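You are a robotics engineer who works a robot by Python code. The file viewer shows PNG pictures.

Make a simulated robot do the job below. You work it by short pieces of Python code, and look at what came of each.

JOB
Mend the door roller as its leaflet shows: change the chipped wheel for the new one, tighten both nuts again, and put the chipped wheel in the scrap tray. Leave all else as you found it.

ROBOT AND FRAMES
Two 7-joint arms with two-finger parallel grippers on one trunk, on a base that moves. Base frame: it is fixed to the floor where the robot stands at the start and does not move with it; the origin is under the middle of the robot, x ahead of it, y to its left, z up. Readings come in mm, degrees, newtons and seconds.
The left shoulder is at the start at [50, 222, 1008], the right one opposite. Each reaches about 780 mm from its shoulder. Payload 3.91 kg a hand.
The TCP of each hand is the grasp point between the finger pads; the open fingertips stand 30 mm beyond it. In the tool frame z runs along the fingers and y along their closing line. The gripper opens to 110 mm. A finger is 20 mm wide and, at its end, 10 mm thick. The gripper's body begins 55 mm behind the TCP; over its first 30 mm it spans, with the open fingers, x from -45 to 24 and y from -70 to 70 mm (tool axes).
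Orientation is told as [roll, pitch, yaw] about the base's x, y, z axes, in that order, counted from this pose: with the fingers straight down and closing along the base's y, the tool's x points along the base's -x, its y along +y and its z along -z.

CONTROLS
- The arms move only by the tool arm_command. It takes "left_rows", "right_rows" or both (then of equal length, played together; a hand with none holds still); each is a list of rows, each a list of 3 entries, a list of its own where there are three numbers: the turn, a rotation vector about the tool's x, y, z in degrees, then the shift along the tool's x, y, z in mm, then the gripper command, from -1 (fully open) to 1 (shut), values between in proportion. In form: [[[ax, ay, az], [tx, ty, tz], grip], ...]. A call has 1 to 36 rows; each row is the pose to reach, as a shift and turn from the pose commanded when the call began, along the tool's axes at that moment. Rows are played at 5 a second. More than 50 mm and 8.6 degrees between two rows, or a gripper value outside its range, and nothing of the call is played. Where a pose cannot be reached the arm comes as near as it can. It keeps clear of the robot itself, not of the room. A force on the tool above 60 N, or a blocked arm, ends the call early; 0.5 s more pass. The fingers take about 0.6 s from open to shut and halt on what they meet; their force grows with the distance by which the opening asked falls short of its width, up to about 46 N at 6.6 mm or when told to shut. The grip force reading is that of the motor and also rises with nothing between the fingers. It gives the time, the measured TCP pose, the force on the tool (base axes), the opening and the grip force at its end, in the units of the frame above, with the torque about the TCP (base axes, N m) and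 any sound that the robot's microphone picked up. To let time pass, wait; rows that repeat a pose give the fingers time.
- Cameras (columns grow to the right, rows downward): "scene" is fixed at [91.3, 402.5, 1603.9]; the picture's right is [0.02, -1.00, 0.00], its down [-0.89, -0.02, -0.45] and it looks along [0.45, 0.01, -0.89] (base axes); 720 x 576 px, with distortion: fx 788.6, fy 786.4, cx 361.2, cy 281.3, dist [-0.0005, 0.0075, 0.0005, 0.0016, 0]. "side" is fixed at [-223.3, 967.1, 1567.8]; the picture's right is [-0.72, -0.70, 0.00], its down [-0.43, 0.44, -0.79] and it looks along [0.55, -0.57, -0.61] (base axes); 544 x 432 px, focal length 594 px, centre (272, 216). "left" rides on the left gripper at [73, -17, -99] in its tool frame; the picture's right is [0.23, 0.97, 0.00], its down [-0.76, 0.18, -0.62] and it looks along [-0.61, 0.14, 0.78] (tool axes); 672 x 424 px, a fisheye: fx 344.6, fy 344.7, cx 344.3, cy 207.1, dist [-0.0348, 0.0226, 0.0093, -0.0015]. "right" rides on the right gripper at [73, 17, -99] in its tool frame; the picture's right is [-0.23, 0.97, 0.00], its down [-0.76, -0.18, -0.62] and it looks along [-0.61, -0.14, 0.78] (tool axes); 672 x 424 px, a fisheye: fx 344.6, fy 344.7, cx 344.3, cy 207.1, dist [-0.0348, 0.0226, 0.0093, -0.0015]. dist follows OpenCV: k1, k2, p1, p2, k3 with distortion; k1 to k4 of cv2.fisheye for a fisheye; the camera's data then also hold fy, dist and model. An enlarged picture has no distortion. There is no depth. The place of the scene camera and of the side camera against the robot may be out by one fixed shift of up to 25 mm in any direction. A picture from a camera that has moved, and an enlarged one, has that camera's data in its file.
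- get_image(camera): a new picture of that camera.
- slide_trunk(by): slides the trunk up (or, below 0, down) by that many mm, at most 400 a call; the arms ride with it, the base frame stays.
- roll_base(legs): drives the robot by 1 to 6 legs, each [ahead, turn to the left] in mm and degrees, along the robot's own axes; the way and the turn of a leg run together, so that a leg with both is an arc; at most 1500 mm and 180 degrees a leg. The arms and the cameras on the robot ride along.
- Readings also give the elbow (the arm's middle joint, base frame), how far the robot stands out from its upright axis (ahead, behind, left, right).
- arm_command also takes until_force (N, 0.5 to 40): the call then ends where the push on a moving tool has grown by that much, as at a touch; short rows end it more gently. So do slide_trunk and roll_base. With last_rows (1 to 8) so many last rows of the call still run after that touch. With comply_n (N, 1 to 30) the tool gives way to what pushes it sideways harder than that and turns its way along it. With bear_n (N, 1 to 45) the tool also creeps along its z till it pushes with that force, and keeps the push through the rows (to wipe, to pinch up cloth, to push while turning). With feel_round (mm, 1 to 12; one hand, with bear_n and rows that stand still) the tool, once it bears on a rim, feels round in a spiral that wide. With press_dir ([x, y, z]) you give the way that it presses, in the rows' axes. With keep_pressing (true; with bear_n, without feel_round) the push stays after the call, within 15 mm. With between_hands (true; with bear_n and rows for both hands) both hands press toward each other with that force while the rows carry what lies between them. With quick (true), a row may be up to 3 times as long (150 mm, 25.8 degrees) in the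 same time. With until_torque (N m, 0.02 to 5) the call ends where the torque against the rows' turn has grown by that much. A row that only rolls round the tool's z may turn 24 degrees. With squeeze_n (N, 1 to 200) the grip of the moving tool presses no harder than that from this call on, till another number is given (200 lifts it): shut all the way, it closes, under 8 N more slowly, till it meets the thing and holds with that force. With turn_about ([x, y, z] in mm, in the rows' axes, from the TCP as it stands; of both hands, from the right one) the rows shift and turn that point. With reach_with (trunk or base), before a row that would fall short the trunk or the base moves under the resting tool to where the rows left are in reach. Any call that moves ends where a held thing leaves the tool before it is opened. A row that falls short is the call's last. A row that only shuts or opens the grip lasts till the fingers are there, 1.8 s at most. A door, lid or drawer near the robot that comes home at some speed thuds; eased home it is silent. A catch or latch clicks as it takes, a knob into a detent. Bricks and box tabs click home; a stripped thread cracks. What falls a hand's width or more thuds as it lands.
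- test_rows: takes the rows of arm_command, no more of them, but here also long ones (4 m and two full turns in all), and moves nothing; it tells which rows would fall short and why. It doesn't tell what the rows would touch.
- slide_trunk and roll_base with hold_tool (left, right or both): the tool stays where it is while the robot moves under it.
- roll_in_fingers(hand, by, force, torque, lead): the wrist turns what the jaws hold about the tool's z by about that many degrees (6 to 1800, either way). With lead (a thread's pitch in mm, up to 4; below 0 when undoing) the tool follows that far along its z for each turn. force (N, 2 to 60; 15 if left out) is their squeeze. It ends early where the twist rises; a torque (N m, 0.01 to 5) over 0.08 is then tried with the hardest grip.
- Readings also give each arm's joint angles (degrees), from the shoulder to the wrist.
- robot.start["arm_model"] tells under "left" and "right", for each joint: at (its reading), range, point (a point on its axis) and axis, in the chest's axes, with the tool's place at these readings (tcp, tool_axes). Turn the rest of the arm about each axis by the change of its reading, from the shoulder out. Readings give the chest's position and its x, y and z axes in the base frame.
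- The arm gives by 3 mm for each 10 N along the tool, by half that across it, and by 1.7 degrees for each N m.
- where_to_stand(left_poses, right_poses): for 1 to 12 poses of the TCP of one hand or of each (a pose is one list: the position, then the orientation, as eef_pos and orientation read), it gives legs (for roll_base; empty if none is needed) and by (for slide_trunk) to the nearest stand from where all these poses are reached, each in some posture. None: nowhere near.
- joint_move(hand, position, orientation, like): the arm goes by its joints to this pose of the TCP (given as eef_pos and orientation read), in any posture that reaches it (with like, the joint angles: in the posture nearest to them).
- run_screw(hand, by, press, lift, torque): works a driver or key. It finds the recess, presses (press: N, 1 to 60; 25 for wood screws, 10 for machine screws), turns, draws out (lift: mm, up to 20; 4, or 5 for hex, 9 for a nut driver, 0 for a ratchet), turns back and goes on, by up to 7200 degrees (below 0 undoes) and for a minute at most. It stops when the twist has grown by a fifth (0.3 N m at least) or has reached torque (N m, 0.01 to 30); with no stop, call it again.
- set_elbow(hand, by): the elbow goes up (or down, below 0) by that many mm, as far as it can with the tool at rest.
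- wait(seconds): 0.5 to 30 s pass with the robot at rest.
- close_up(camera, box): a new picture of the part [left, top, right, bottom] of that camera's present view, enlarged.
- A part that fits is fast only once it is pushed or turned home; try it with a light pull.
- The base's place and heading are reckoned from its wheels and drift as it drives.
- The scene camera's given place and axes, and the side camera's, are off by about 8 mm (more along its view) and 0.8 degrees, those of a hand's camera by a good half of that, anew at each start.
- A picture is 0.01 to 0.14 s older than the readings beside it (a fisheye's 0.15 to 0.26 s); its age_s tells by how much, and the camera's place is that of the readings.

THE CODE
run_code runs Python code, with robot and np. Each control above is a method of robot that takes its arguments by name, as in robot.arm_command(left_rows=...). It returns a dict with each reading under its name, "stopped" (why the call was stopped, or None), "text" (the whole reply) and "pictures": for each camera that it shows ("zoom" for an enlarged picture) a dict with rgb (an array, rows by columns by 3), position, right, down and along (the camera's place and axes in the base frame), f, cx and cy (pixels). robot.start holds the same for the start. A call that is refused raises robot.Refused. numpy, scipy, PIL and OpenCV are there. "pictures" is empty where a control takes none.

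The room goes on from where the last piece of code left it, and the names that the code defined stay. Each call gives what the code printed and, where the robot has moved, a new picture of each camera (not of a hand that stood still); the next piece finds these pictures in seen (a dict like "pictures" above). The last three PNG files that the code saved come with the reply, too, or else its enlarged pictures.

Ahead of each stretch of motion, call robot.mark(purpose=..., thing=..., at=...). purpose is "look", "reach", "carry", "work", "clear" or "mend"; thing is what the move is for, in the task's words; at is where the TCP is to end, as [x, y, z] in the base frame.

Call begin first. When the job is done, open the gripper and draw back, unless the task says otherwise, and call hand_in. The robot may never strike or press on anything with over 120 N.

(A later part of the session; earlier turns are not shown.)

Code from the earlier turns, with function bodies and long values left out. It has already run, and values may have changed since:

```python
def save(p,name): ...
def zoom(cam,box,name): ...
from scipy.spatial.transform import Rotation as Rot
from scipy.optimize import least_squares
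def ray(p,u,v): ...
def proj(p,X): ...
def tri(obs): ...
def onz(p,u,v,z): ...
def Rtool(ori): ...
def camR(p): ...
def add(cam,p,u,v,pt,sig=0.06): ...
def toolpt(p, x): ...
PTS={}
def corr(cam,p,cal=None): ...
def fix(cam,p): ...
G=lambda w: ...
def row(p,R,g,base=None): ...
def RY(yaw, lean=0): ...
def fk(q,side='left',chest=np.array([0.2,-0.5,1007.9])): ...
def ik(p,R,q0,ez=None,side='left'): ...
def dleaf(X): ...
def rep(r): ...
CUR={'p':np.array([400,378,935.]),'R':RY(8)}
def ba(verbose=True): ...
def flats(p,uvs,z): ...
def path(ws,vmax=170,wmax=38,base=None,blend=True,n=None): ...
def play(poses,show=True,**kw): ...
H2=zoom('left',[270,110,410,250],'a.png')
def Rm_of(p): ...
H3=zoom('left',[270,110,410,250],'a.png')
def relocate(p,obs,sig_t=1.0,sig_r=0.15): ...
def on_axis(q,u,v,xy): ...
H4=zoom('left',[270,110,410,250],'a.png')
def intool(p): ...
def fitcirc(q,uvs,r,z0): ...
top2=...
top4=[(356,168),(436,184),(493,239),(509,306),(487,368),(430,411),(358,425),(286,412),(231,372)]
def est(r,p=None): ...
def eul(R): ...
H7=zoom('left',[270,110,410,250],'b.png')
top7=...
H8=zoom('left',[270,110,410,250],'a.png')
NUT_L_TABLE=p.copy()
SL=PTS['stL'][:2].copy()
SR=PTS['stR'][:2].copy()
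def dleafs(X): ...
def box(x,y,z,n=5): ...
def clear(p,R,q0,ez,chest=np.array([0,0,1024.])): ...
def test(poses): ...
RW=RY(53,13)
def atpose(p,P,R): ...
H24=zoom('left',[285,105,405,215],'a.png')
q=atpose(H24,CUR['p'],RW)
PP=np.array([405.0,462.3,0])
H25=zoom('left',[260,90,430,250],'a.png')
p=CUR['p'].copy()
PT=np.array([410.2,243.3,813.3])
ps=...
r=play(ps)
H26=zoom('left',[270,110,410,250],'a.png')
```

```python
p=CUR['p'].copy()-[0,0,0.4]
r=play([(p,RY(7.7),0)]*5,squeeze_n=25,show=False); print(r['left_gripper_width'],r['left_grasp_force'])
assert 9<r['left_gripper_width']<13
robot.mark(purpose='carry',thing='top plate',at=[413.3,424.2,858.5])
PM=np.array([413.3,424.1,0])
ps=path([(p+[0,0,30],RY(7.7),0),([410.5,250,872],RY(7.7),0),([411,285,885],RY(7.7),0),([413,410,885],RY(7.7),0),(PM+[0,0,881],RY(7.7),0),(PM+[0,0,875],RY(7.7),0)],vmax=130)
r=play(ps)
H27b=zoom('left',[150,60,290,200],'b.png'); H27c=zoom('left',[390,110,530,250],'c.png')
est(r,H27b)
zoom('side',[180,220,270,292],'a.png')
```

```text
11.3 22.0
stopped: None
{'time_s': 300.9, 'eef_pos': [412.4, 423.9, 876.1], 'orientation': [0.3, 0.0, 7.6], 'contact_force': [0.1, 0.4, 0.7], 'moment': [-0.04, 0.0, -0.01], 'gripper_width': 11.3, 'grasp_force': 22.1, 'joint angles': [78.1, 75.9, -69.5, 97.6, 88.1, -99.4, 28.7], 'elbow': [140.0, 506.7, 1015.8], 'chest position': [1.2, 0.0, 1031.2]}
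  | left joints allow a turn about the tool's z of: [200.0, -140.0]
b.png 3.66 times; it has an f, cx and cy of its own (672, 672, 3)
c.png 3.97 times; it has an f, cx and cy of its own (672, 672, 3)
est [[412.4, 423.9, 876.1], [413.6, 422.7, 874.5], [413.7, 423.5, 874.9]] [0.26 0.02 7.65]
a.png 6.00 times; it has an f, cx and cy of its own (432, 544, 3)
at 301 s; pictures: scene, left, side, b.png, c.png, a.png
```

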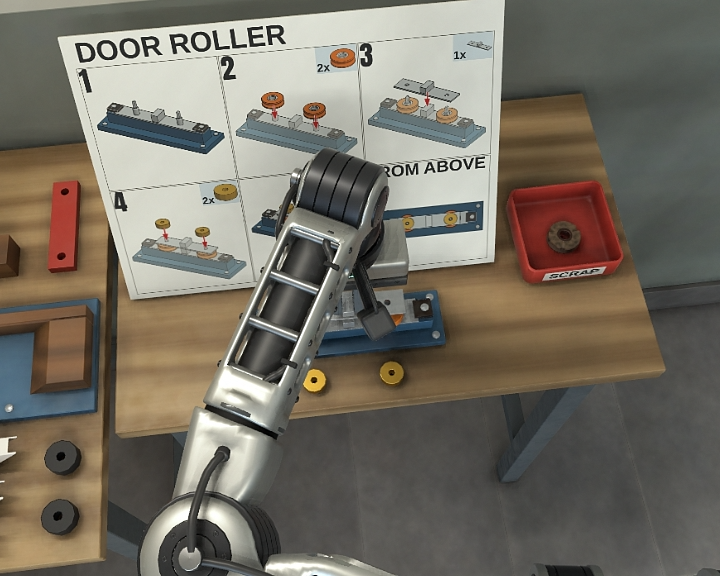

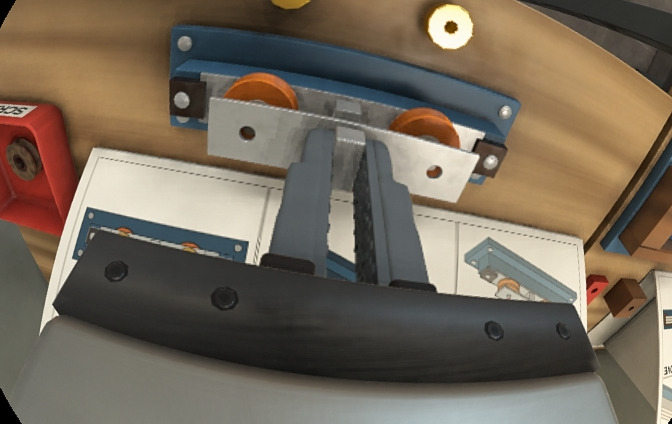

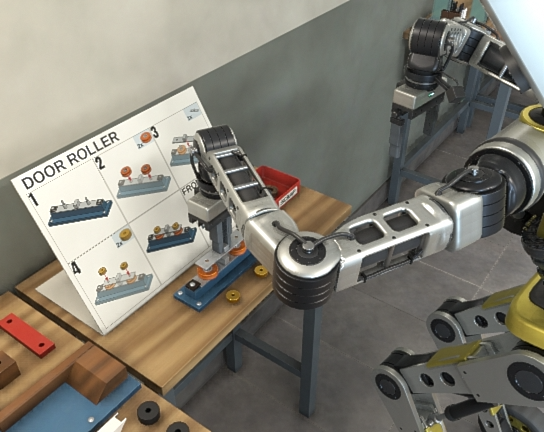

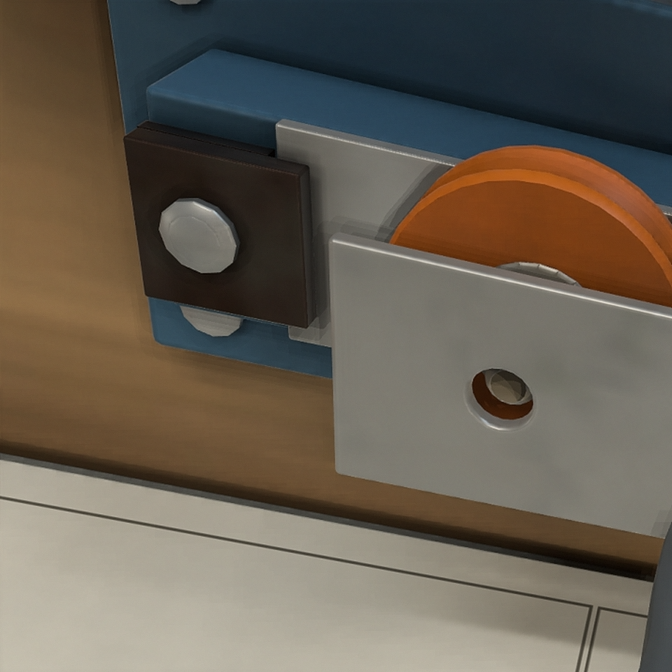

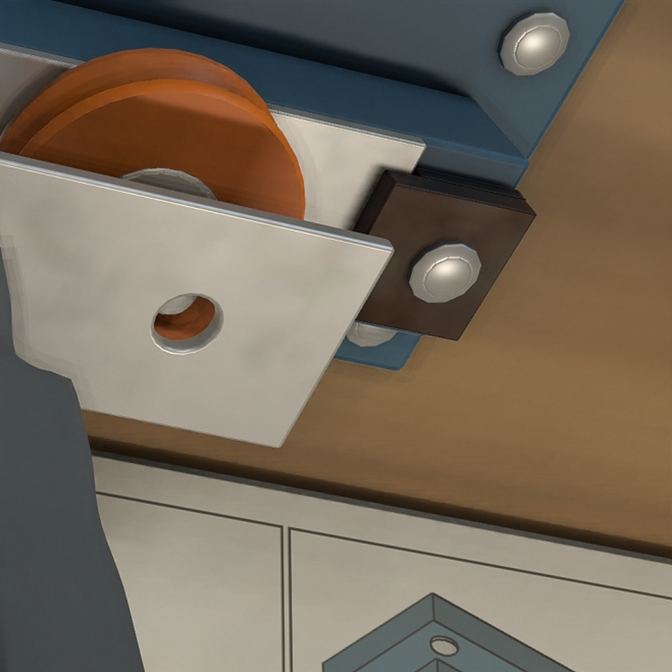

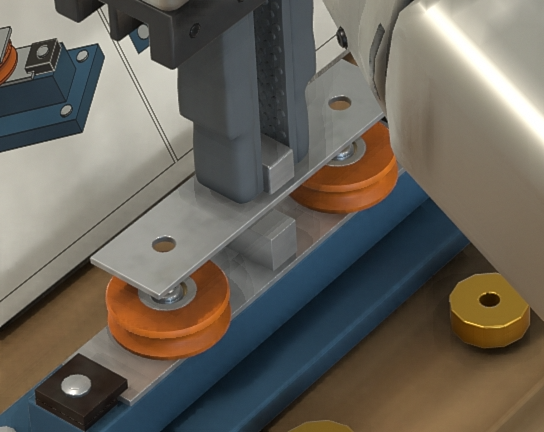

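```python
def reloc_multi(items,sig_t=1.5,sig_r=0.2):
    q0_=fix('left',items[0][0]); R0=camR(q0_); ob=[]
    for p,obs_ in items:
        q=fix('left',p)
        for k,u,v in obs_: ob.append((PTS[k] if isinstance(k,str) else np.array(k),camR(q).T@ray(q,u,v)[1]))
    def f(x):
        R=Rot.from_rotvec(np.radians(x[3:])).as_matrix()@R0; r=[]
        for X,d in ob:
            c=R.T@(X-q0_['position']-x[:3]); r+=list(np.degrees(c/np.linalg.norm(c)-d)/0.06)
        return np.r_[r,x[:3]/sig_t,x[3:]/sig_r]
    s=least_squares(f,np.zeros(6)); x=s.x; dR=Rot.from_rotvec(np.radians(x[3:])).as_matrix()
    Pt,Rt=Rm_of(items[0][0]); Pt=q0_['position']+x[:3]+dR@(Pt-q0_['position']); Rt=dR@Rt
    print('reloc cost',round(s.cost,1),'tool',Pt,eul(Rt)); return Pt,Rt
Pt,Rt=reloc_multi([(H27b,[('clR',199,236),('blpNR',277,124),('blpFR',291,339),('stR',509,386)]),(H27c,[('clL',446,273),('rivNL',535,44),('blpNL',425,146)])])
for zt in (32,32.5,33,33.5):
    a=onz(intool(H27b),501,400,zt); b_=onz(intool(H27c),187,323,zt)
    A=Pt+Rt@a; B=Pt+Rt@b_
    print(zt,np.linalg.norm(a-b_),a,b_,'R',PTS['stR']-A,'L',PTS['stL']-B)
```

```text
reloc cost 2.0 tool [412.47 423.95 874.31] [0.2  0.06 7.66]
32 83.30960560055617 [  0.3  -41.74  32.  ] [ 0.05 41.57 32.  ] R [ 1.19 -0.07 -5.59] L [ 0.8   0.2  -5.85]
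32.5 83.63931002288689 [  0.02 -41.84  32.5 ] [-0.23 41.8  32.5 ] R [ 0.9  -0.   -5.09] L [ 0.56 -0.07 -5.35]
33 83.96901444521762 [ -0.26 -41.94  33.  ] [-0.51 42.03 33.  ] R [ 0.61  0.06 -4.59] L [ 0.31 -0.34 -4.85]
33.5 84.29871886754837 [ -0.53 -42.04  33.5 ] [-0.79 42.26 33.5 ] R [ 0.32  0.12 -4.09] L [ 0.07 -0.6  -4.35]
at 301 s; pictures: none, as the robot has not moved
```

```python
PM=np.array([414.0,424.1,0])
ps=[(PM+[0,0,z],RY(7.75),0) for z in (874,872.5,871,869,866.5,864,862,860.5,859.3,858.2,857.2,856.2,855.2)]
r=play(ps,until_force=4)
H28b=zoom('left',[150,60,290,200],'b.png'); H28c=zoom('left',[390,110,530,250],'c.png')
p,R=est(r,H28b)
zoom('side',[180,220,270,292],'a.png')
```

```text
stopped: stopped in row 12 (left hand): the force on the tool changed by as much as was asked; the commanded pose now lies on the row's line, as far along as the tool got
{'time_s': 303.9, 'eef_pos': [414.0, 423.9, 858.2], 'orientation': [0.2, 0.2, 7.8], 'contact_force': [-1.1, 0.1, 0.4], 'moment': [-0.01, -0.01, 0.02], 'gripper_width': 11.3, 'grasp_force': 22.1, 'joint angles': [76.2, 75.9, -70.1, 97.4, 87.4, -97.1, 28.6], 'elbow': [140.1, 507.3, 1015.0], 'chest position': [1.2, 0.0, 1031.1]}
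  | left joints allow a turn about the tool's z of: [200.0, -140.0]
  | stopped in row 12 (left hand): the force on the tool changed by as much as was asked; the commanded pose now lies on the row's line, as far along as the tool got
b.png 3.66 times; it has an f, cx and cy of its own (672, 672, 3)
c.png 3.97 times; it has an f, cx and cy of its own (672, 672, 3)
est [[414.0, 423.9, 858.2], [413.5, 423.0, 859.3], [414.9, 424.0, 859.5]] [0.23 0.17 7.83]
a.png 6.00 times; it has an f, cx and cy of its own (432, 544, 3)
at 304 s; pictures: scene, left, side, b.png, c.png, a.png
```

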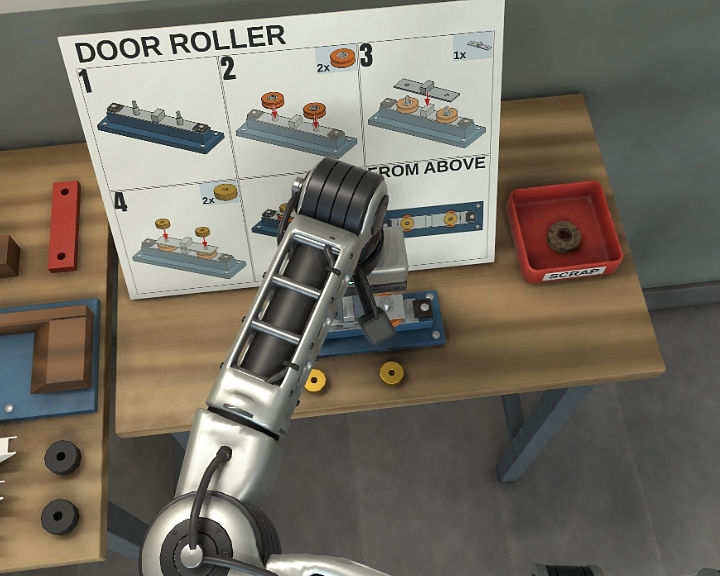

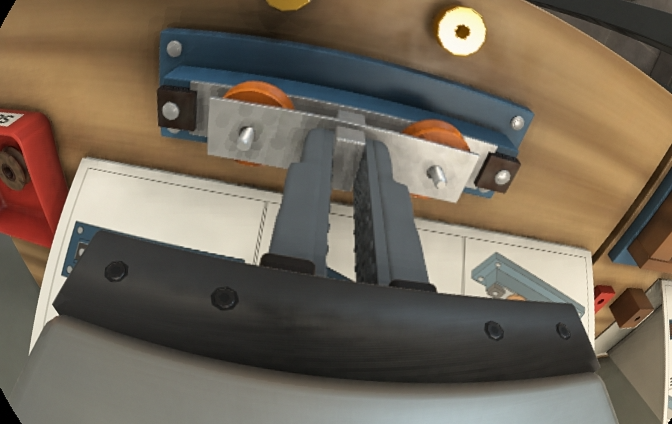

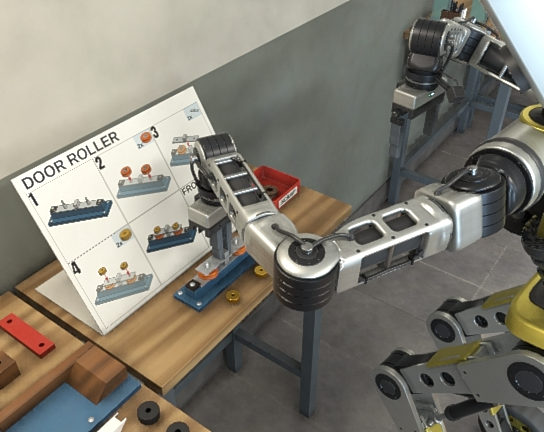

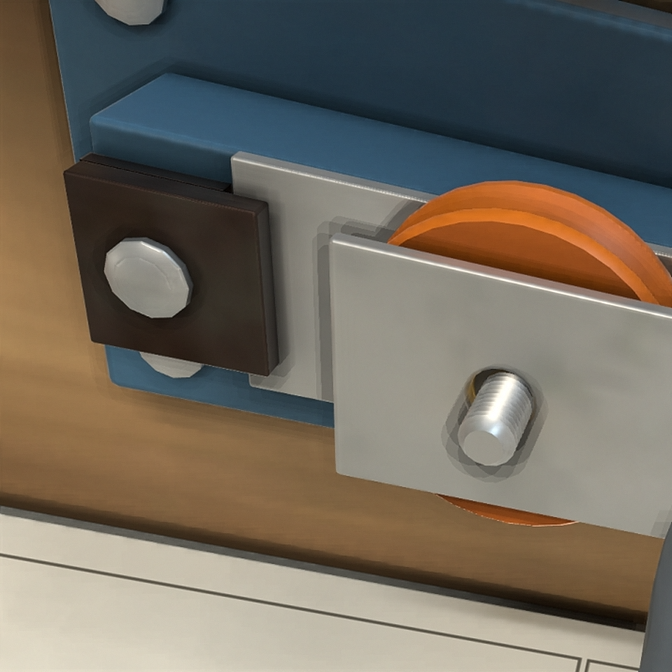

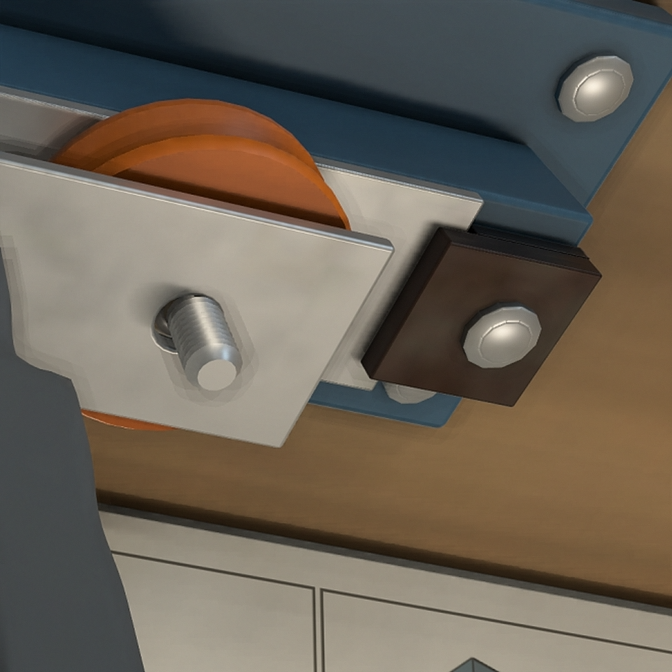

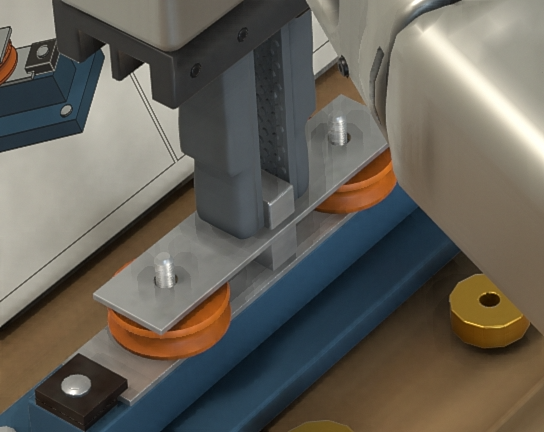

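```python
CUR.update(p=np.array([414.0,423.8,858.8]),R=Rtool([0.2,0.1,7.8]),w=12); p=CUR['p'].copy()
sc2=fix('scene',seen['scene'])
robot.mark(purpose='clear',thing='top plate',at=[414,424,880])
ps=[(p,RY(7.8),26),(p,RY(7.8),26)]+[(p+[0,0,dz],RY(7.8),28) for dz in (5,16)]
r=play(ps,squeeze_n=200,show=False)
NR=np.array([358.6,375.3,813.0])
robot.mark(purpose='reach',thing='right nut',at=[float(x) for x in NR])
ps=path([([404,414,882],RY(10),32),([364,380,874],RY(18),38),(NR+[0,0,35],RY(20.7),38),(NR,RY(20.7),38)],vmax=110)
r=play(ps)
H29=zoom('left',[270,110,410,250],'a.png')
est(r,H29)
```

```text
stopped: None
{'time_s': 307.3, 'eef_pos': [359.0, 376.3, 813.8], 'orientation': [-0.2, -0.1, 21.0], 'contact_force': [0.0, 0.4, 0.5], 'moment': [-0.01, -0.02, 0.01], 'gripper_width': 37.7, 'grasp_force': 0.0, 'joint angles': [68.3, 82.9, -72.2, 115.8, 86.1, -87.6, 53.6], 'elbow': [105.2, 516.1, 1015.6], 'chest position': [1.2, 0.0, 1031.2]}
  | left joints allow a turn about the tool's z of: [220.0, -110.0]
a.png 4.59 times; it has an f, cx and cy of its own (672, 672, 3)
est [[359.0, 376.3, 813.8], [358.3, 375.2, 813.4], [358.7, 376.5, 813.6]] [-0.23 -0.08 20.99]
at 307 s; pictures: scene, left, side, a.png
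```

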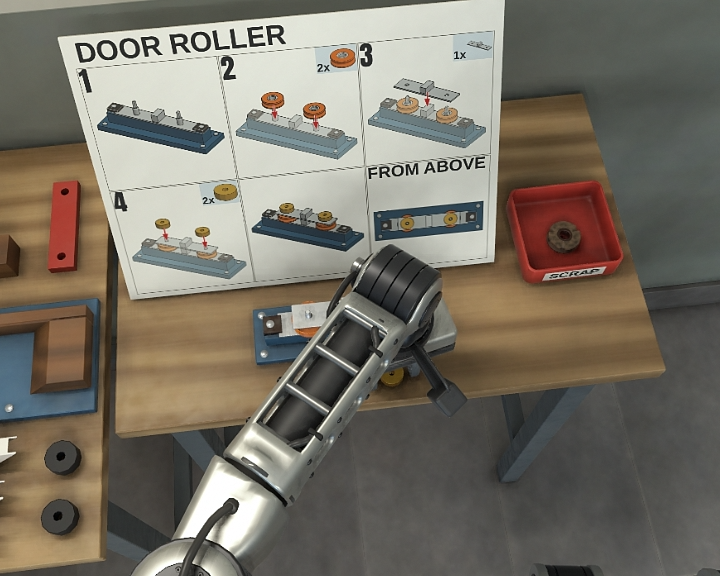

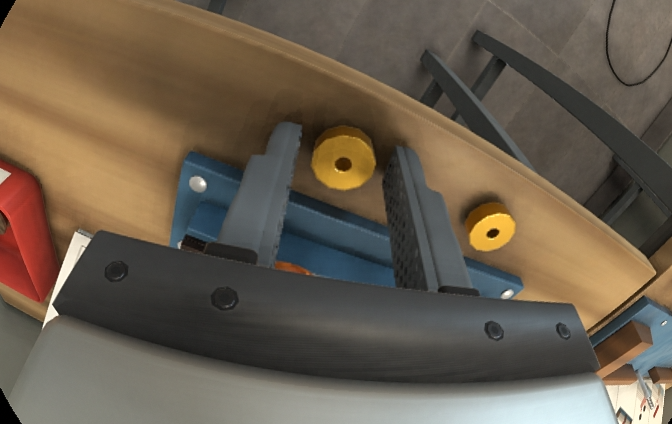

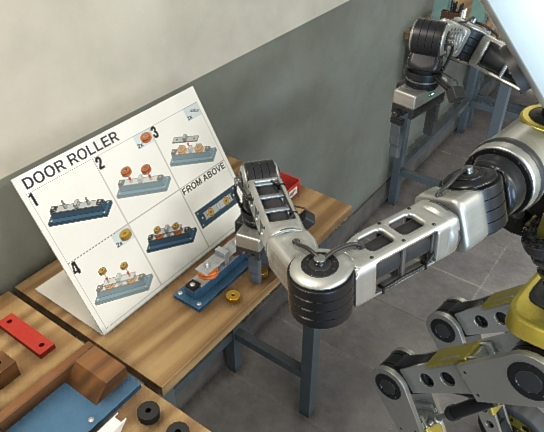

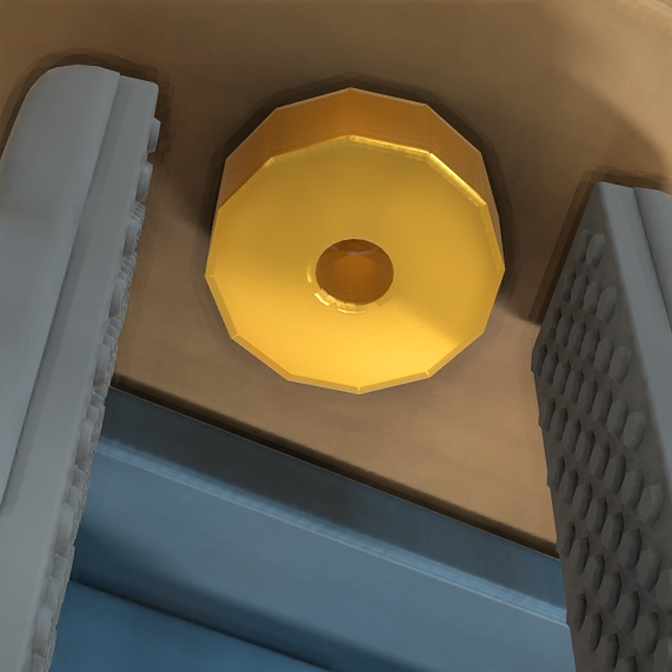

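```python
top29=[(352,136),(430,151),(486,204),(505,270),(485,334),(430,377),(360,394),(288,380),(229,337),(205,275),(218,209),(272,157)]
# nut radius with the present calibration
q=relocate(H2,[('plNR',162,76),('plFR',191,341),('nutR',368,289)]); rn=flats(q,top2,PTS['nutR'][2])[0][2]; print(rn)
for nm,H,t in [('now',H29,top29),('H4 held',H4,top4),('H2',H2,top2),('H7',H7,top7)]:
    c,e=fitcirc(intool(H),t,rn,20); print(nm,c,round(e,2),flats(intool(H),t,c[2])[1])
top8=[(357,164),(437,180),(494,235),(511,300),(488,363),(431,406),(360,421),(286,408),(227,363),(203,302),(219,234),(275,180)]
c,e=fitcirc(intool(H8),top8,rn,20); print('H8 after rolling',c,e)
top3=[(358,165),(438,182),(494,237),(511,304),(489,366),(432,411),(356,426),(283,411),(224,365),(202,302),(218,235),(276,181)]
c,e=fitcirc(intool(H3),top3,rn,20); print('H3 after rolling',c,e)
H29b=zoom('left',[440,175,540,275],'b.png')
```

```text
reloc [ 0.1  -0.5   0.56 -0.05 -0.04  0.02] cost 0.7
12.916480934277427
now [ 0.51 -0.26 21.8 ] 0.18 15.30752802881416
H4 held [-0.31  0.09 18.13] 0.16 16.270042287094384
H2 [ 0.34  0.98 19.54] 0.24 15.101073950990015
H7 [ 0.3  -0.82 17.74] 0.23 15.318978428783064
H8 after rolling [ 0.18 -0.02 18.05] 0.20388576964285932
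H3 after rolling [ 0.68 -0.16 16.73] 0.114396712973317
b.png 5.27 times; it has an f, cx and cy of its own (672, 672, 3)
at 307 s; pictures: b.png
```

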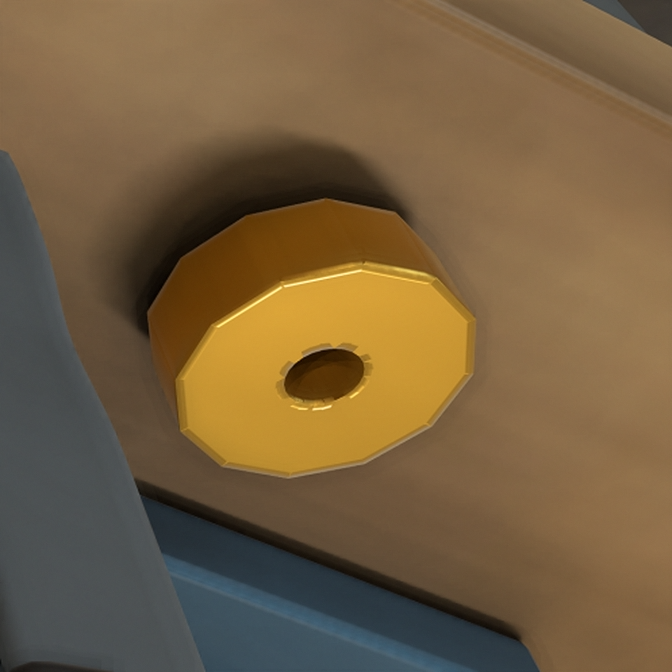

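```python
p=CUR['p']+CUR['R']@np.array([0.3,-0.2,0.4])
r=play([(p,RY(20.9),0)]*5,squeeze_n=20,show=False); print(r['left_gripper_width'],r['left_grasp_force'])
assert 23<r['left_gripper_width']<27
robot.mark(purpose='carry',thing='right nut',at=[float(SR[0]),float(SR[1]),865])
ps=path([(p+[0,0,35],RY(20.9),0),([368,376.5,875],RY(20.9),0),([400,380,884],RY(20.9),0),([*SR,882],RY(20.9),0),([*SR,875],RY(20.9),0)],vmax=100)
r=play(ps)
H30=zoom('left',[270,80,410,220],'a.png')
H30b=zoom('left',[200,20,340,160],'b.png')
H30c=zoom('left',[420,140,580,290],'c.png')
est(r,H30)
```

```text
24.5 13.2
stopped: None
{'time_s': 310.7, 'eef_pos': [418.9, 384.4, 875.8], 'orientation': [-0.1, -0.1, 21.0], 'contact_force': [0.5, 0.3, -0.4], 'moment': [0.01, -0.05, 0.0], 'gripper_width': 24.5, 'grasp_force': 18.2, 'joint angles': [75.4, 71.7, -65.7, 100.9, 87.5, -100.9, 48.9], 'elbow': [159.7, 497.7, 1013.0], 'chest position': [1.2, 0.0, 1031.2]}
  | left joints allow a turn about the tool's z of: [220.0, -120.0]
a.png 4.49 times; it has an f, cx and cy of its own (672, 672, 3)
b.png 3.75 times; it has an f, cx and cy of its own (672, 672, 3)
c.png 3.12 times; it has an f, cx and cy of its own (672, 672, 3)
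est [[418.9, 384.4, 875.8], [418.9, 382.2, 874.4], [420.0, 383.5, 875.5]] [-0.19 -0.11 20.96]
at 311 s; pictures: scene, left, side, a.png, b.png, c.png
```

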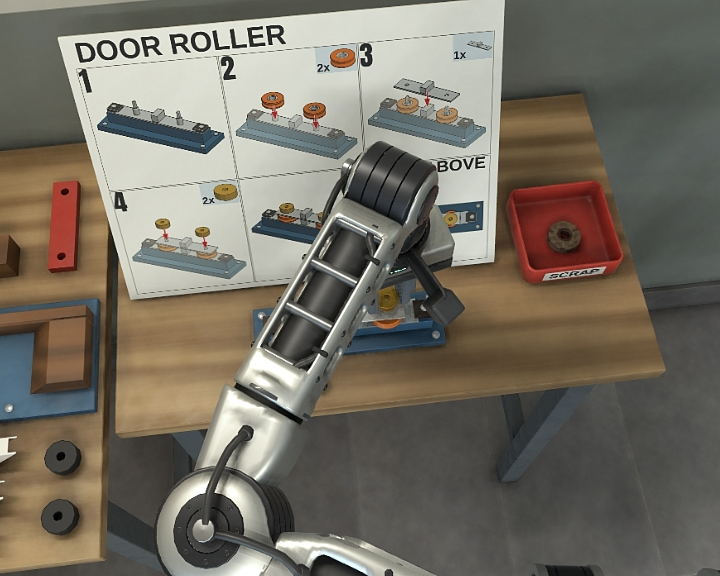

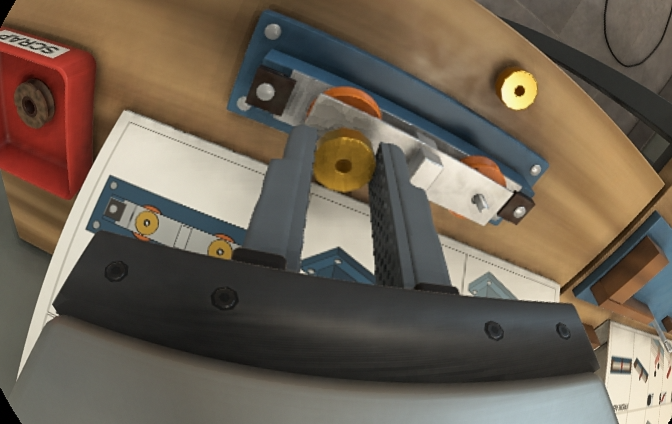

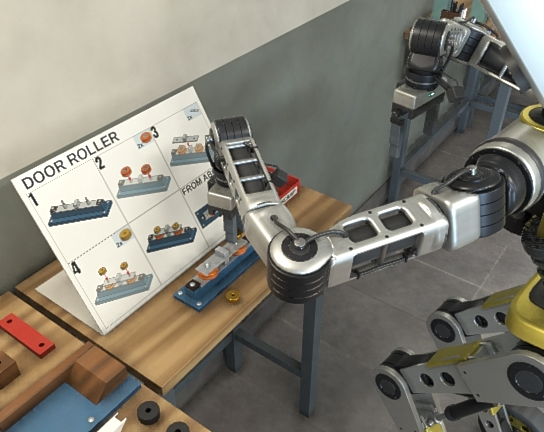

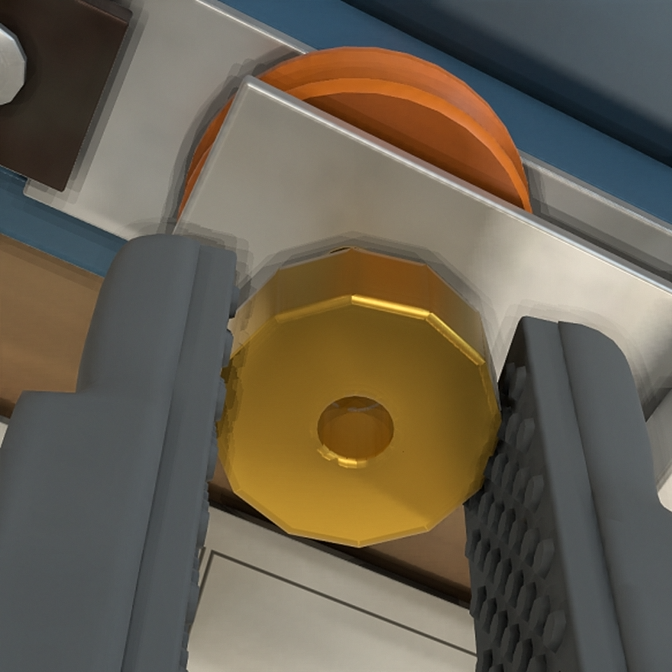

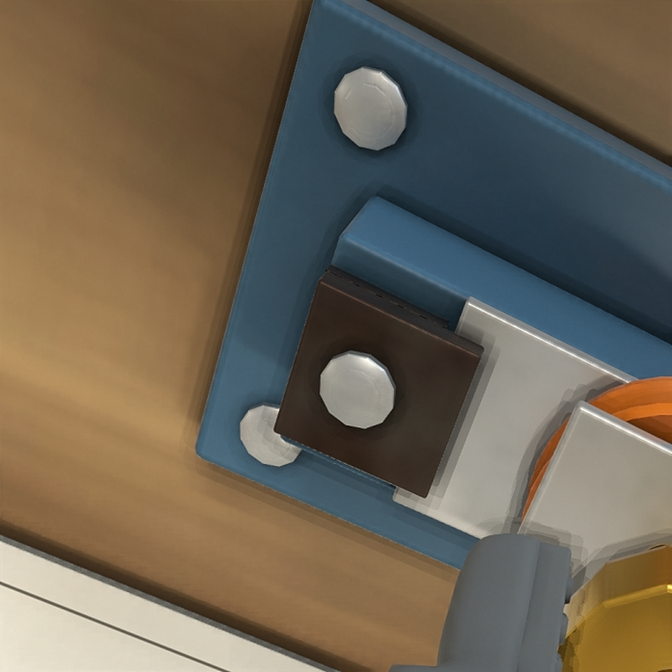

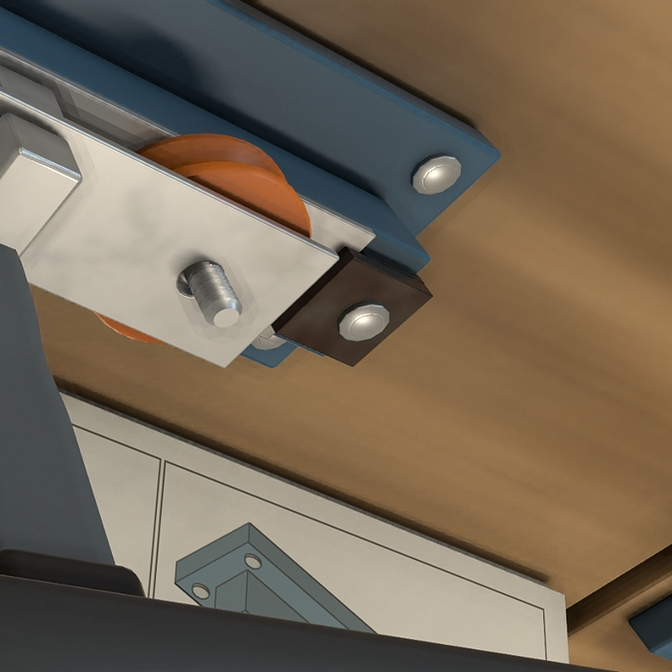

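```python
Pt,Rt=reloc_multi([(H30b,[('clR',358,390),('rivNR',371,108),('blpNR',470,300),('blpFR',393,499)]),(H30c,[('clL',364,322),('rivNL',437,174),('blpNL',375,235),('stL',226,318)])])
top30=[(352,296),(429,311),(484,362),(502,426),(483,489),(429,531),(360,547),(289,534),(233,492),(274,315)]
c,e=fitcirc(intool(H30),top30,rn,21); print(c,e)
bot=Pt+Rt@(c+[0,0,13.2]); print('nut bottom',bot,'offset',PTS['stR']-bot)
```

```text
reloc cost 2.3 tool [418.48 382.55 875.55] [-0.17 -0.2  20.95]
[ 0.02 -0.09 21.2 ] 0.20547761746580306
nut bottom [418.65 382.4  841.15] offset [ 0.22  0.2  -4.59]
at 311 s; pictures: none, as the robot has not moved
```

```python
PN=np.array([SR[0]+0.2,SR[1]+0.2,0])
ps=[(PN+[0,0,z],RY(20.9),0) for z in (873.5,872,870.5,869,867.7,866.5,865.5,864.5,863.5,862.5,861.5,860.5)]
r=play(ps,until_force=3)
H31=zoom('left',[270,110,410,250],'a.png')
p,R=est(r,H31)
```

```text
stopped: stopped in row 11 (left hand): the force on the tool changed by as much as was asked; the commanded pose now lies on the row's line, as far along as the tool got
{'time_s': 313.3, 'eef_pos': [419.8, 382.8, 866.8], 'orientation': [-0.1, -0.1, 21.0], 'contact_force': [-0.5, -0.1, -0.6], 'moment': [-0.01, 0.06, -0.01], 'gripper_width': 24.5, 'grasp_force': 18.1, 'joint angles': [74.2, 71.8, -66.0, 101.1, 86.9, -99.5, 48.9], 'elbow': [156.0, 499.8, 1008.3], 'chest position': [1.2, 0.0, 1031.1]}
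  | left joints allow a turn about the tool's z of: [220.0, -120.0]
  | stopped in row 11 (left hand): the force on the tool changed by as much as was asked; the commanded pose now lies on the row's line, as far along as the tool got
a.png 4.59 times; it has an f, cx and cy of its own (672, 672, 3)
est [[419.8, 382.8, 866.8], [420.5, 381.4, 866.3], [420.3, 383.0, 866.2]] [-0.16 -0.13 20.94]
at 313 s; pictures: scene, left, side, a.png
```

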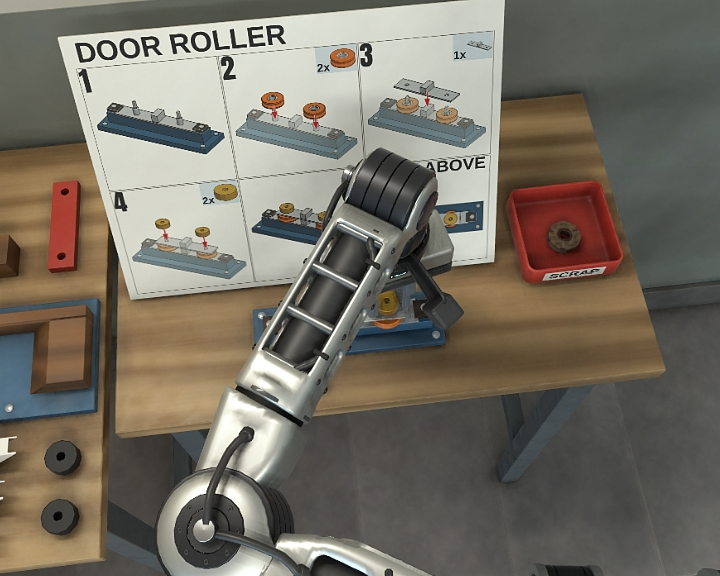

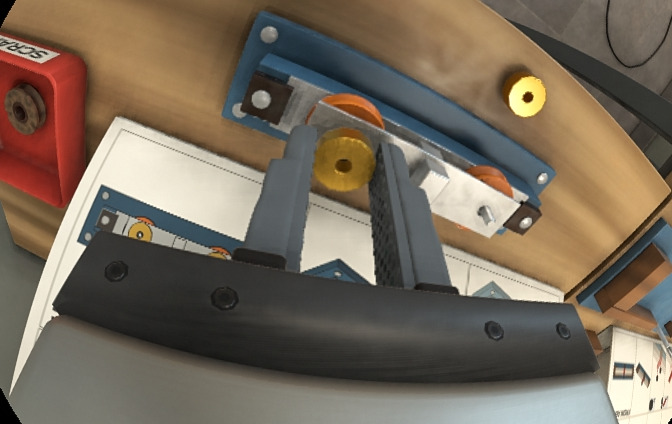

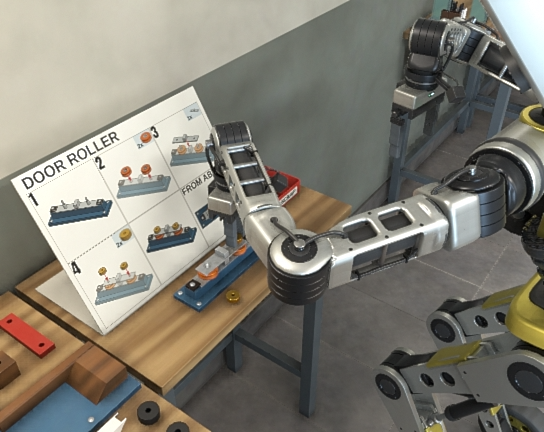

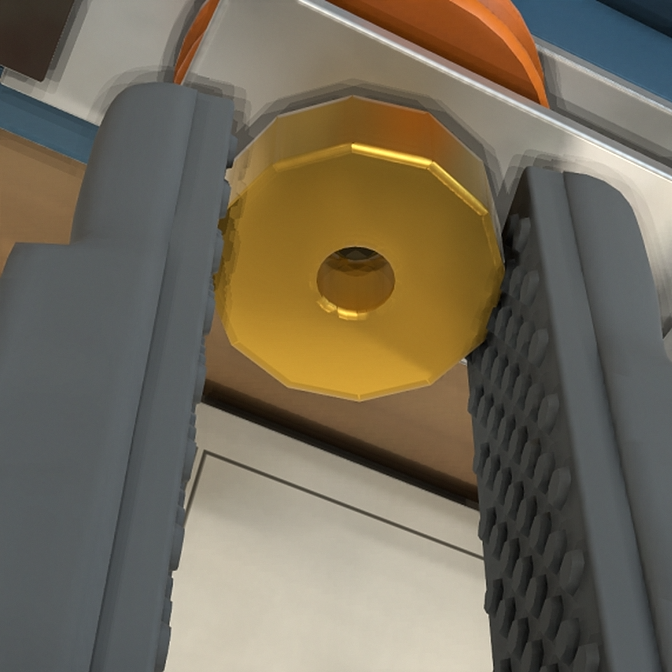

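```python
CUR.update(p=np.array([PN[0],PN[1],866.0]),R=RY(20.9))
robot.mark(purpose='work',thing='right nut',at=[float(SR[0]),float(SR[1]),860.5])
r=play([(PN+[0,0,865.2],RY(20.9),0),(PN+[0,0,864.6],RY(20.9),0)],squeeze_n=200,show=False); print(r['left_contact_force'],r['left_grasp_force'])
r=robot.roll_in_fingers(hand='left',by=1800,force=15,torque=0.7,lead=1.0)
rep(r)
H32=zoom('left',[270,110,410,250],'a.png')
est(r,H32)
```

```text
[0.1, -1.5, 2.8] 44.4
stopped: None
{'time_s': 382.4, 'eef_pos': [418.8, 383.1, 863.8], 'orientation': [0.2, 0.0, -179.7], 'contact_force': [-0.2, -0.4, 0.2], 'moment': [0.0, -0.01, 0.01], 'gripper_width': 38.5, 'grasp_force': 0.1, 'joint angles': [54.6, 66.7, -40.6, 101.1, 79.7, -108.1, -152.8], 'elbow': [162.6, 494.2, 966.4], 'chest position': [1.3, -0.1, 1028.3]}
  | fingers rolled: 1280.0
  | strokes: 8
a.png 4.59 times; it has an f, cx and cy of its own (672, 672, 3)
est [[418.8, 383.1, 863.8], [420.1, 383.0, 862.1], [419.9, 383.1, 861.8]] [   0.19   -0.01 -179.71]
at 382 s; pictures: scene, left, side, a.png
```

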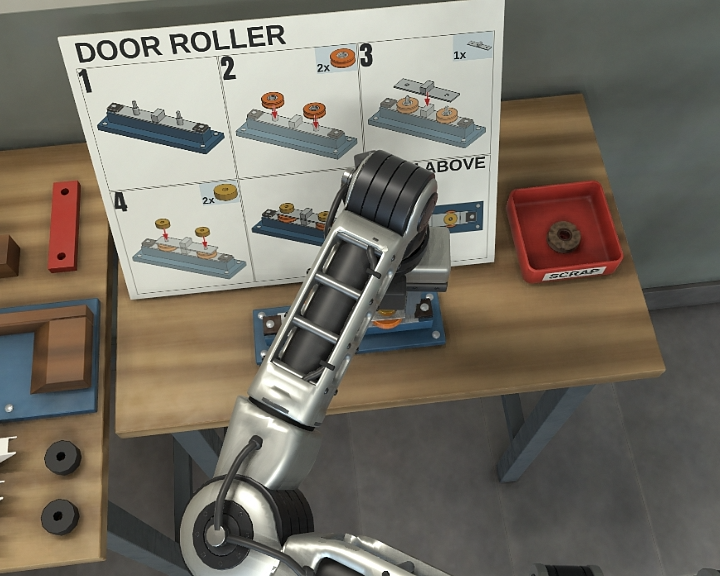

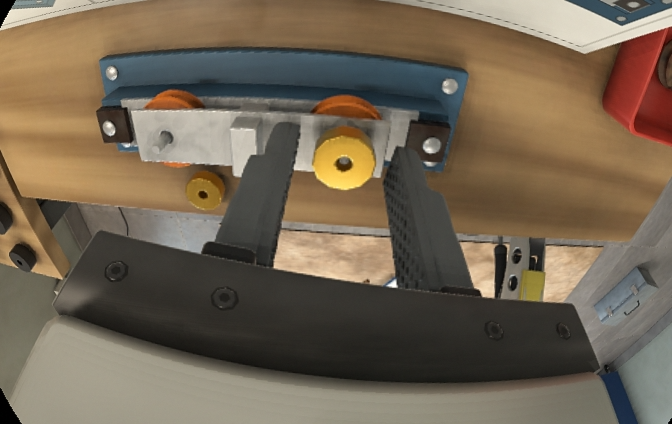

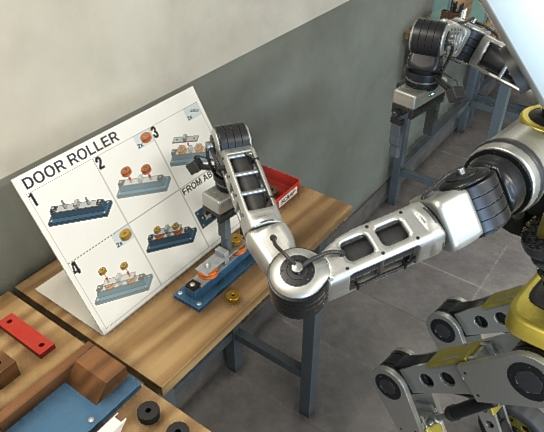

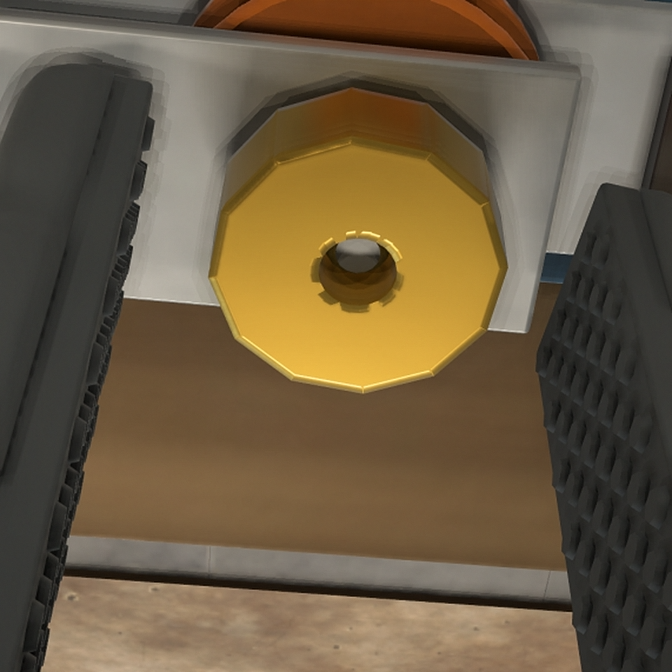

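```python
def depth(H,c_uv,s_uv,zt=21.5):
    q=intool(H); c=onz(q,*c_uv,zt); return on_axis(q,*s_uv,c)[2]-zt
print('stud below nut top: start',depth(H2,(368,289),(368,274),19.5),depth(H7,(347,297),(348,283),17.7),'now',depth(H32,(358,271),(358,253)))
r=robot.roll_in_fingers(hand='left',by=900,force=15,torque=0.7,lead=1.0)
rep(r)
H33=zoom('left',[270,110,410,250],'a.png')
est(r,H33)
```

```text
stud below nut top: start 2.393152758046938 2.190259025045467 now 2.9555776341169633
stopped: it turns too hard, or the strokes slip, at about 0.38 N m
{'time_s': 424.2, 'eef_pos': [419.0, 383.5, 862.3], 'orientation': [0.0, -0.3, -179.8], 'contact_force': [-0.1, 0.1, 0.3], 'moment': [-0.05, -0.01, 0.01], 'gripper_width': 39.1, 'grasp_force': 0.0, 'joint angles': [52.6, 65.3, -37.5, 100.9, 78.2, -109.9, -153.2], 'elbow': [166.5, 485.1, 959.3], 'chest position': [1.3, -0.1, 1028.3]}
  | fingers rolled: 320.0
  | strokes: 5
  | stopped: it turns too hard, or the strokes slip, at about 0.38 N m
a.png 4.59 times; it has an f, cx and cy of its own (672, 672, 3)
est [[419.0, 383.5, 862.3], [420.4, 382.4, 862.8], [420.4, 382.9, 861.7]] [  -0.04   -0.27 -179.79]
at 424 s; pictures: scene, side, a.png
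```

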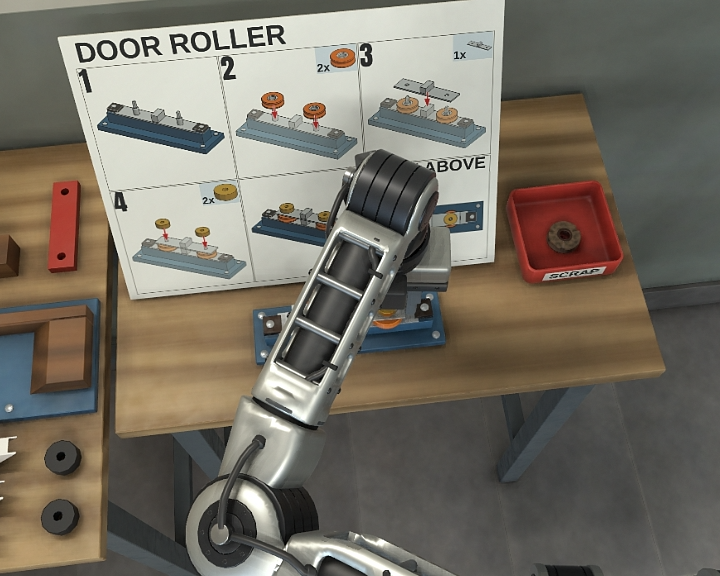

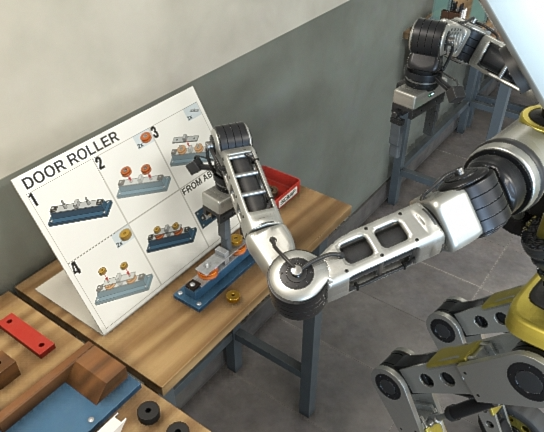

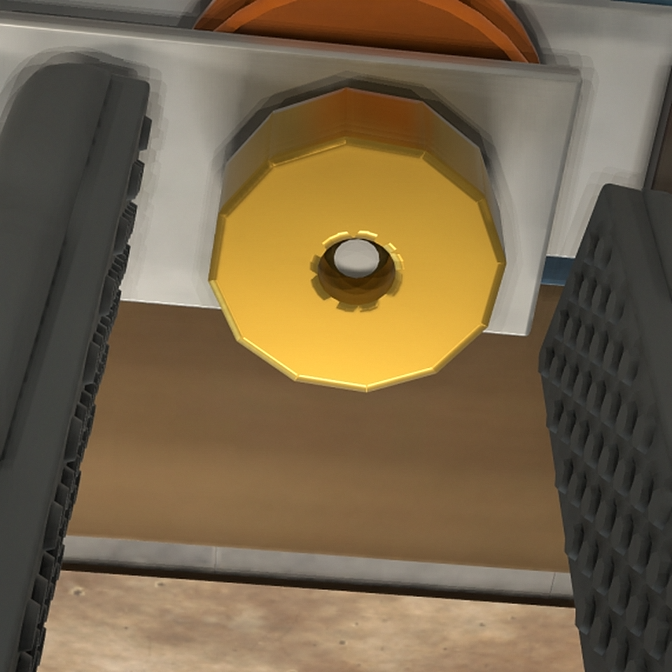

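```python
print('stud below nut top now',depth(H33,(357,271),(357,258)))
top33=[(346,140),(426,152),(484,203),(506,265),(490,325),(437,372),(367,391),(295,380),(235,340),(209,280),(219,216),(271,164)]
print(flats(fix('left',H33),top33,839.2))
q=atpose(H29b,NR+[0,0.6,0.5],RY(21))
topL=[(362,262),(434,277),(475,320),(472,376),(430,427),(363,464),(289,477),(222,464),(180,431),(176,379),(216,322),(283,281)]
print(flats(q,topL,791.7),NUT_L_TABLE)
CUR.update(p=np.array([419.3,383.0,862.0]),R=Rtool([0.05,-0.15,-179.8]),w=39)
NL=np.array([347.3,458.6,813.0])
ps=path([([419.3,383,872],RY(-172),39),([418,384,884],RY(-158),39),([385,422,888],RY(-100),39),([352,453,880],RY(-50),38),(NL+[0,0,40],RY(-20),38),(NL+[0,0,22],RY(-8),38),(NL,RY(-8),38)],vmax=90,wmax=40)
print(len(ps))
if test(ps):
    robot.mark(purpose='reach',thing='left nut',at=[float(x) for x in NL])
    r=play(ps)
    H34=zoom('left',[270,110,410,250],'a.png')
    est(r,H34)
```

```text
stud below nut top now 2.124510047557578
(array([419.73, 382.25,  12.9 ]), np.float64(17.419422388857413), array([17., 17., 16., 17., 19., 18., 18., 17., 16., 17., 18., 17.]))
(array([348.15, 458.42,  12.87]), np.float64(5.701336540293792), array([7., 7., 5., 4., 5., 5., 6., 5., 6., 6., 5., 6.])) [347.05 458.74 809.41]
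25
every row is in reach
stopped: None
{'time_s': 429.5, 'eef_pos': [347.0, 458.9, 813.4], 'orientation': [0.2, 0.3, -8.1], 'contact_force': [-0.9, -0.2, 0.4], 'moment': [-0.01, 0.01, 0.01], 'gripper_width': 37.9, 'grasp_force': 0.1, 'joint angles': [44.8, 90.8, -50.0, 107.0, 88.9, -85.3, 8.4], 'elbow': [65.7, 519.2, 1025.1], 'chest position': [0.9, 0.7, 1028.4]}
  | left joints allow a turn about the tool's z of: [180.0, -160.0]
a.png 4.59 times; it has an f, cx and cy of its own (672, 672, 3)
est [[347.0, 458.9, 813.4], [347.3, 458.5, 813.1], [347.3, 459.4, 813.3]] [ 0.22  0.35 -8.07]
at 430 s; pictures: scene, left, side, a.png
```

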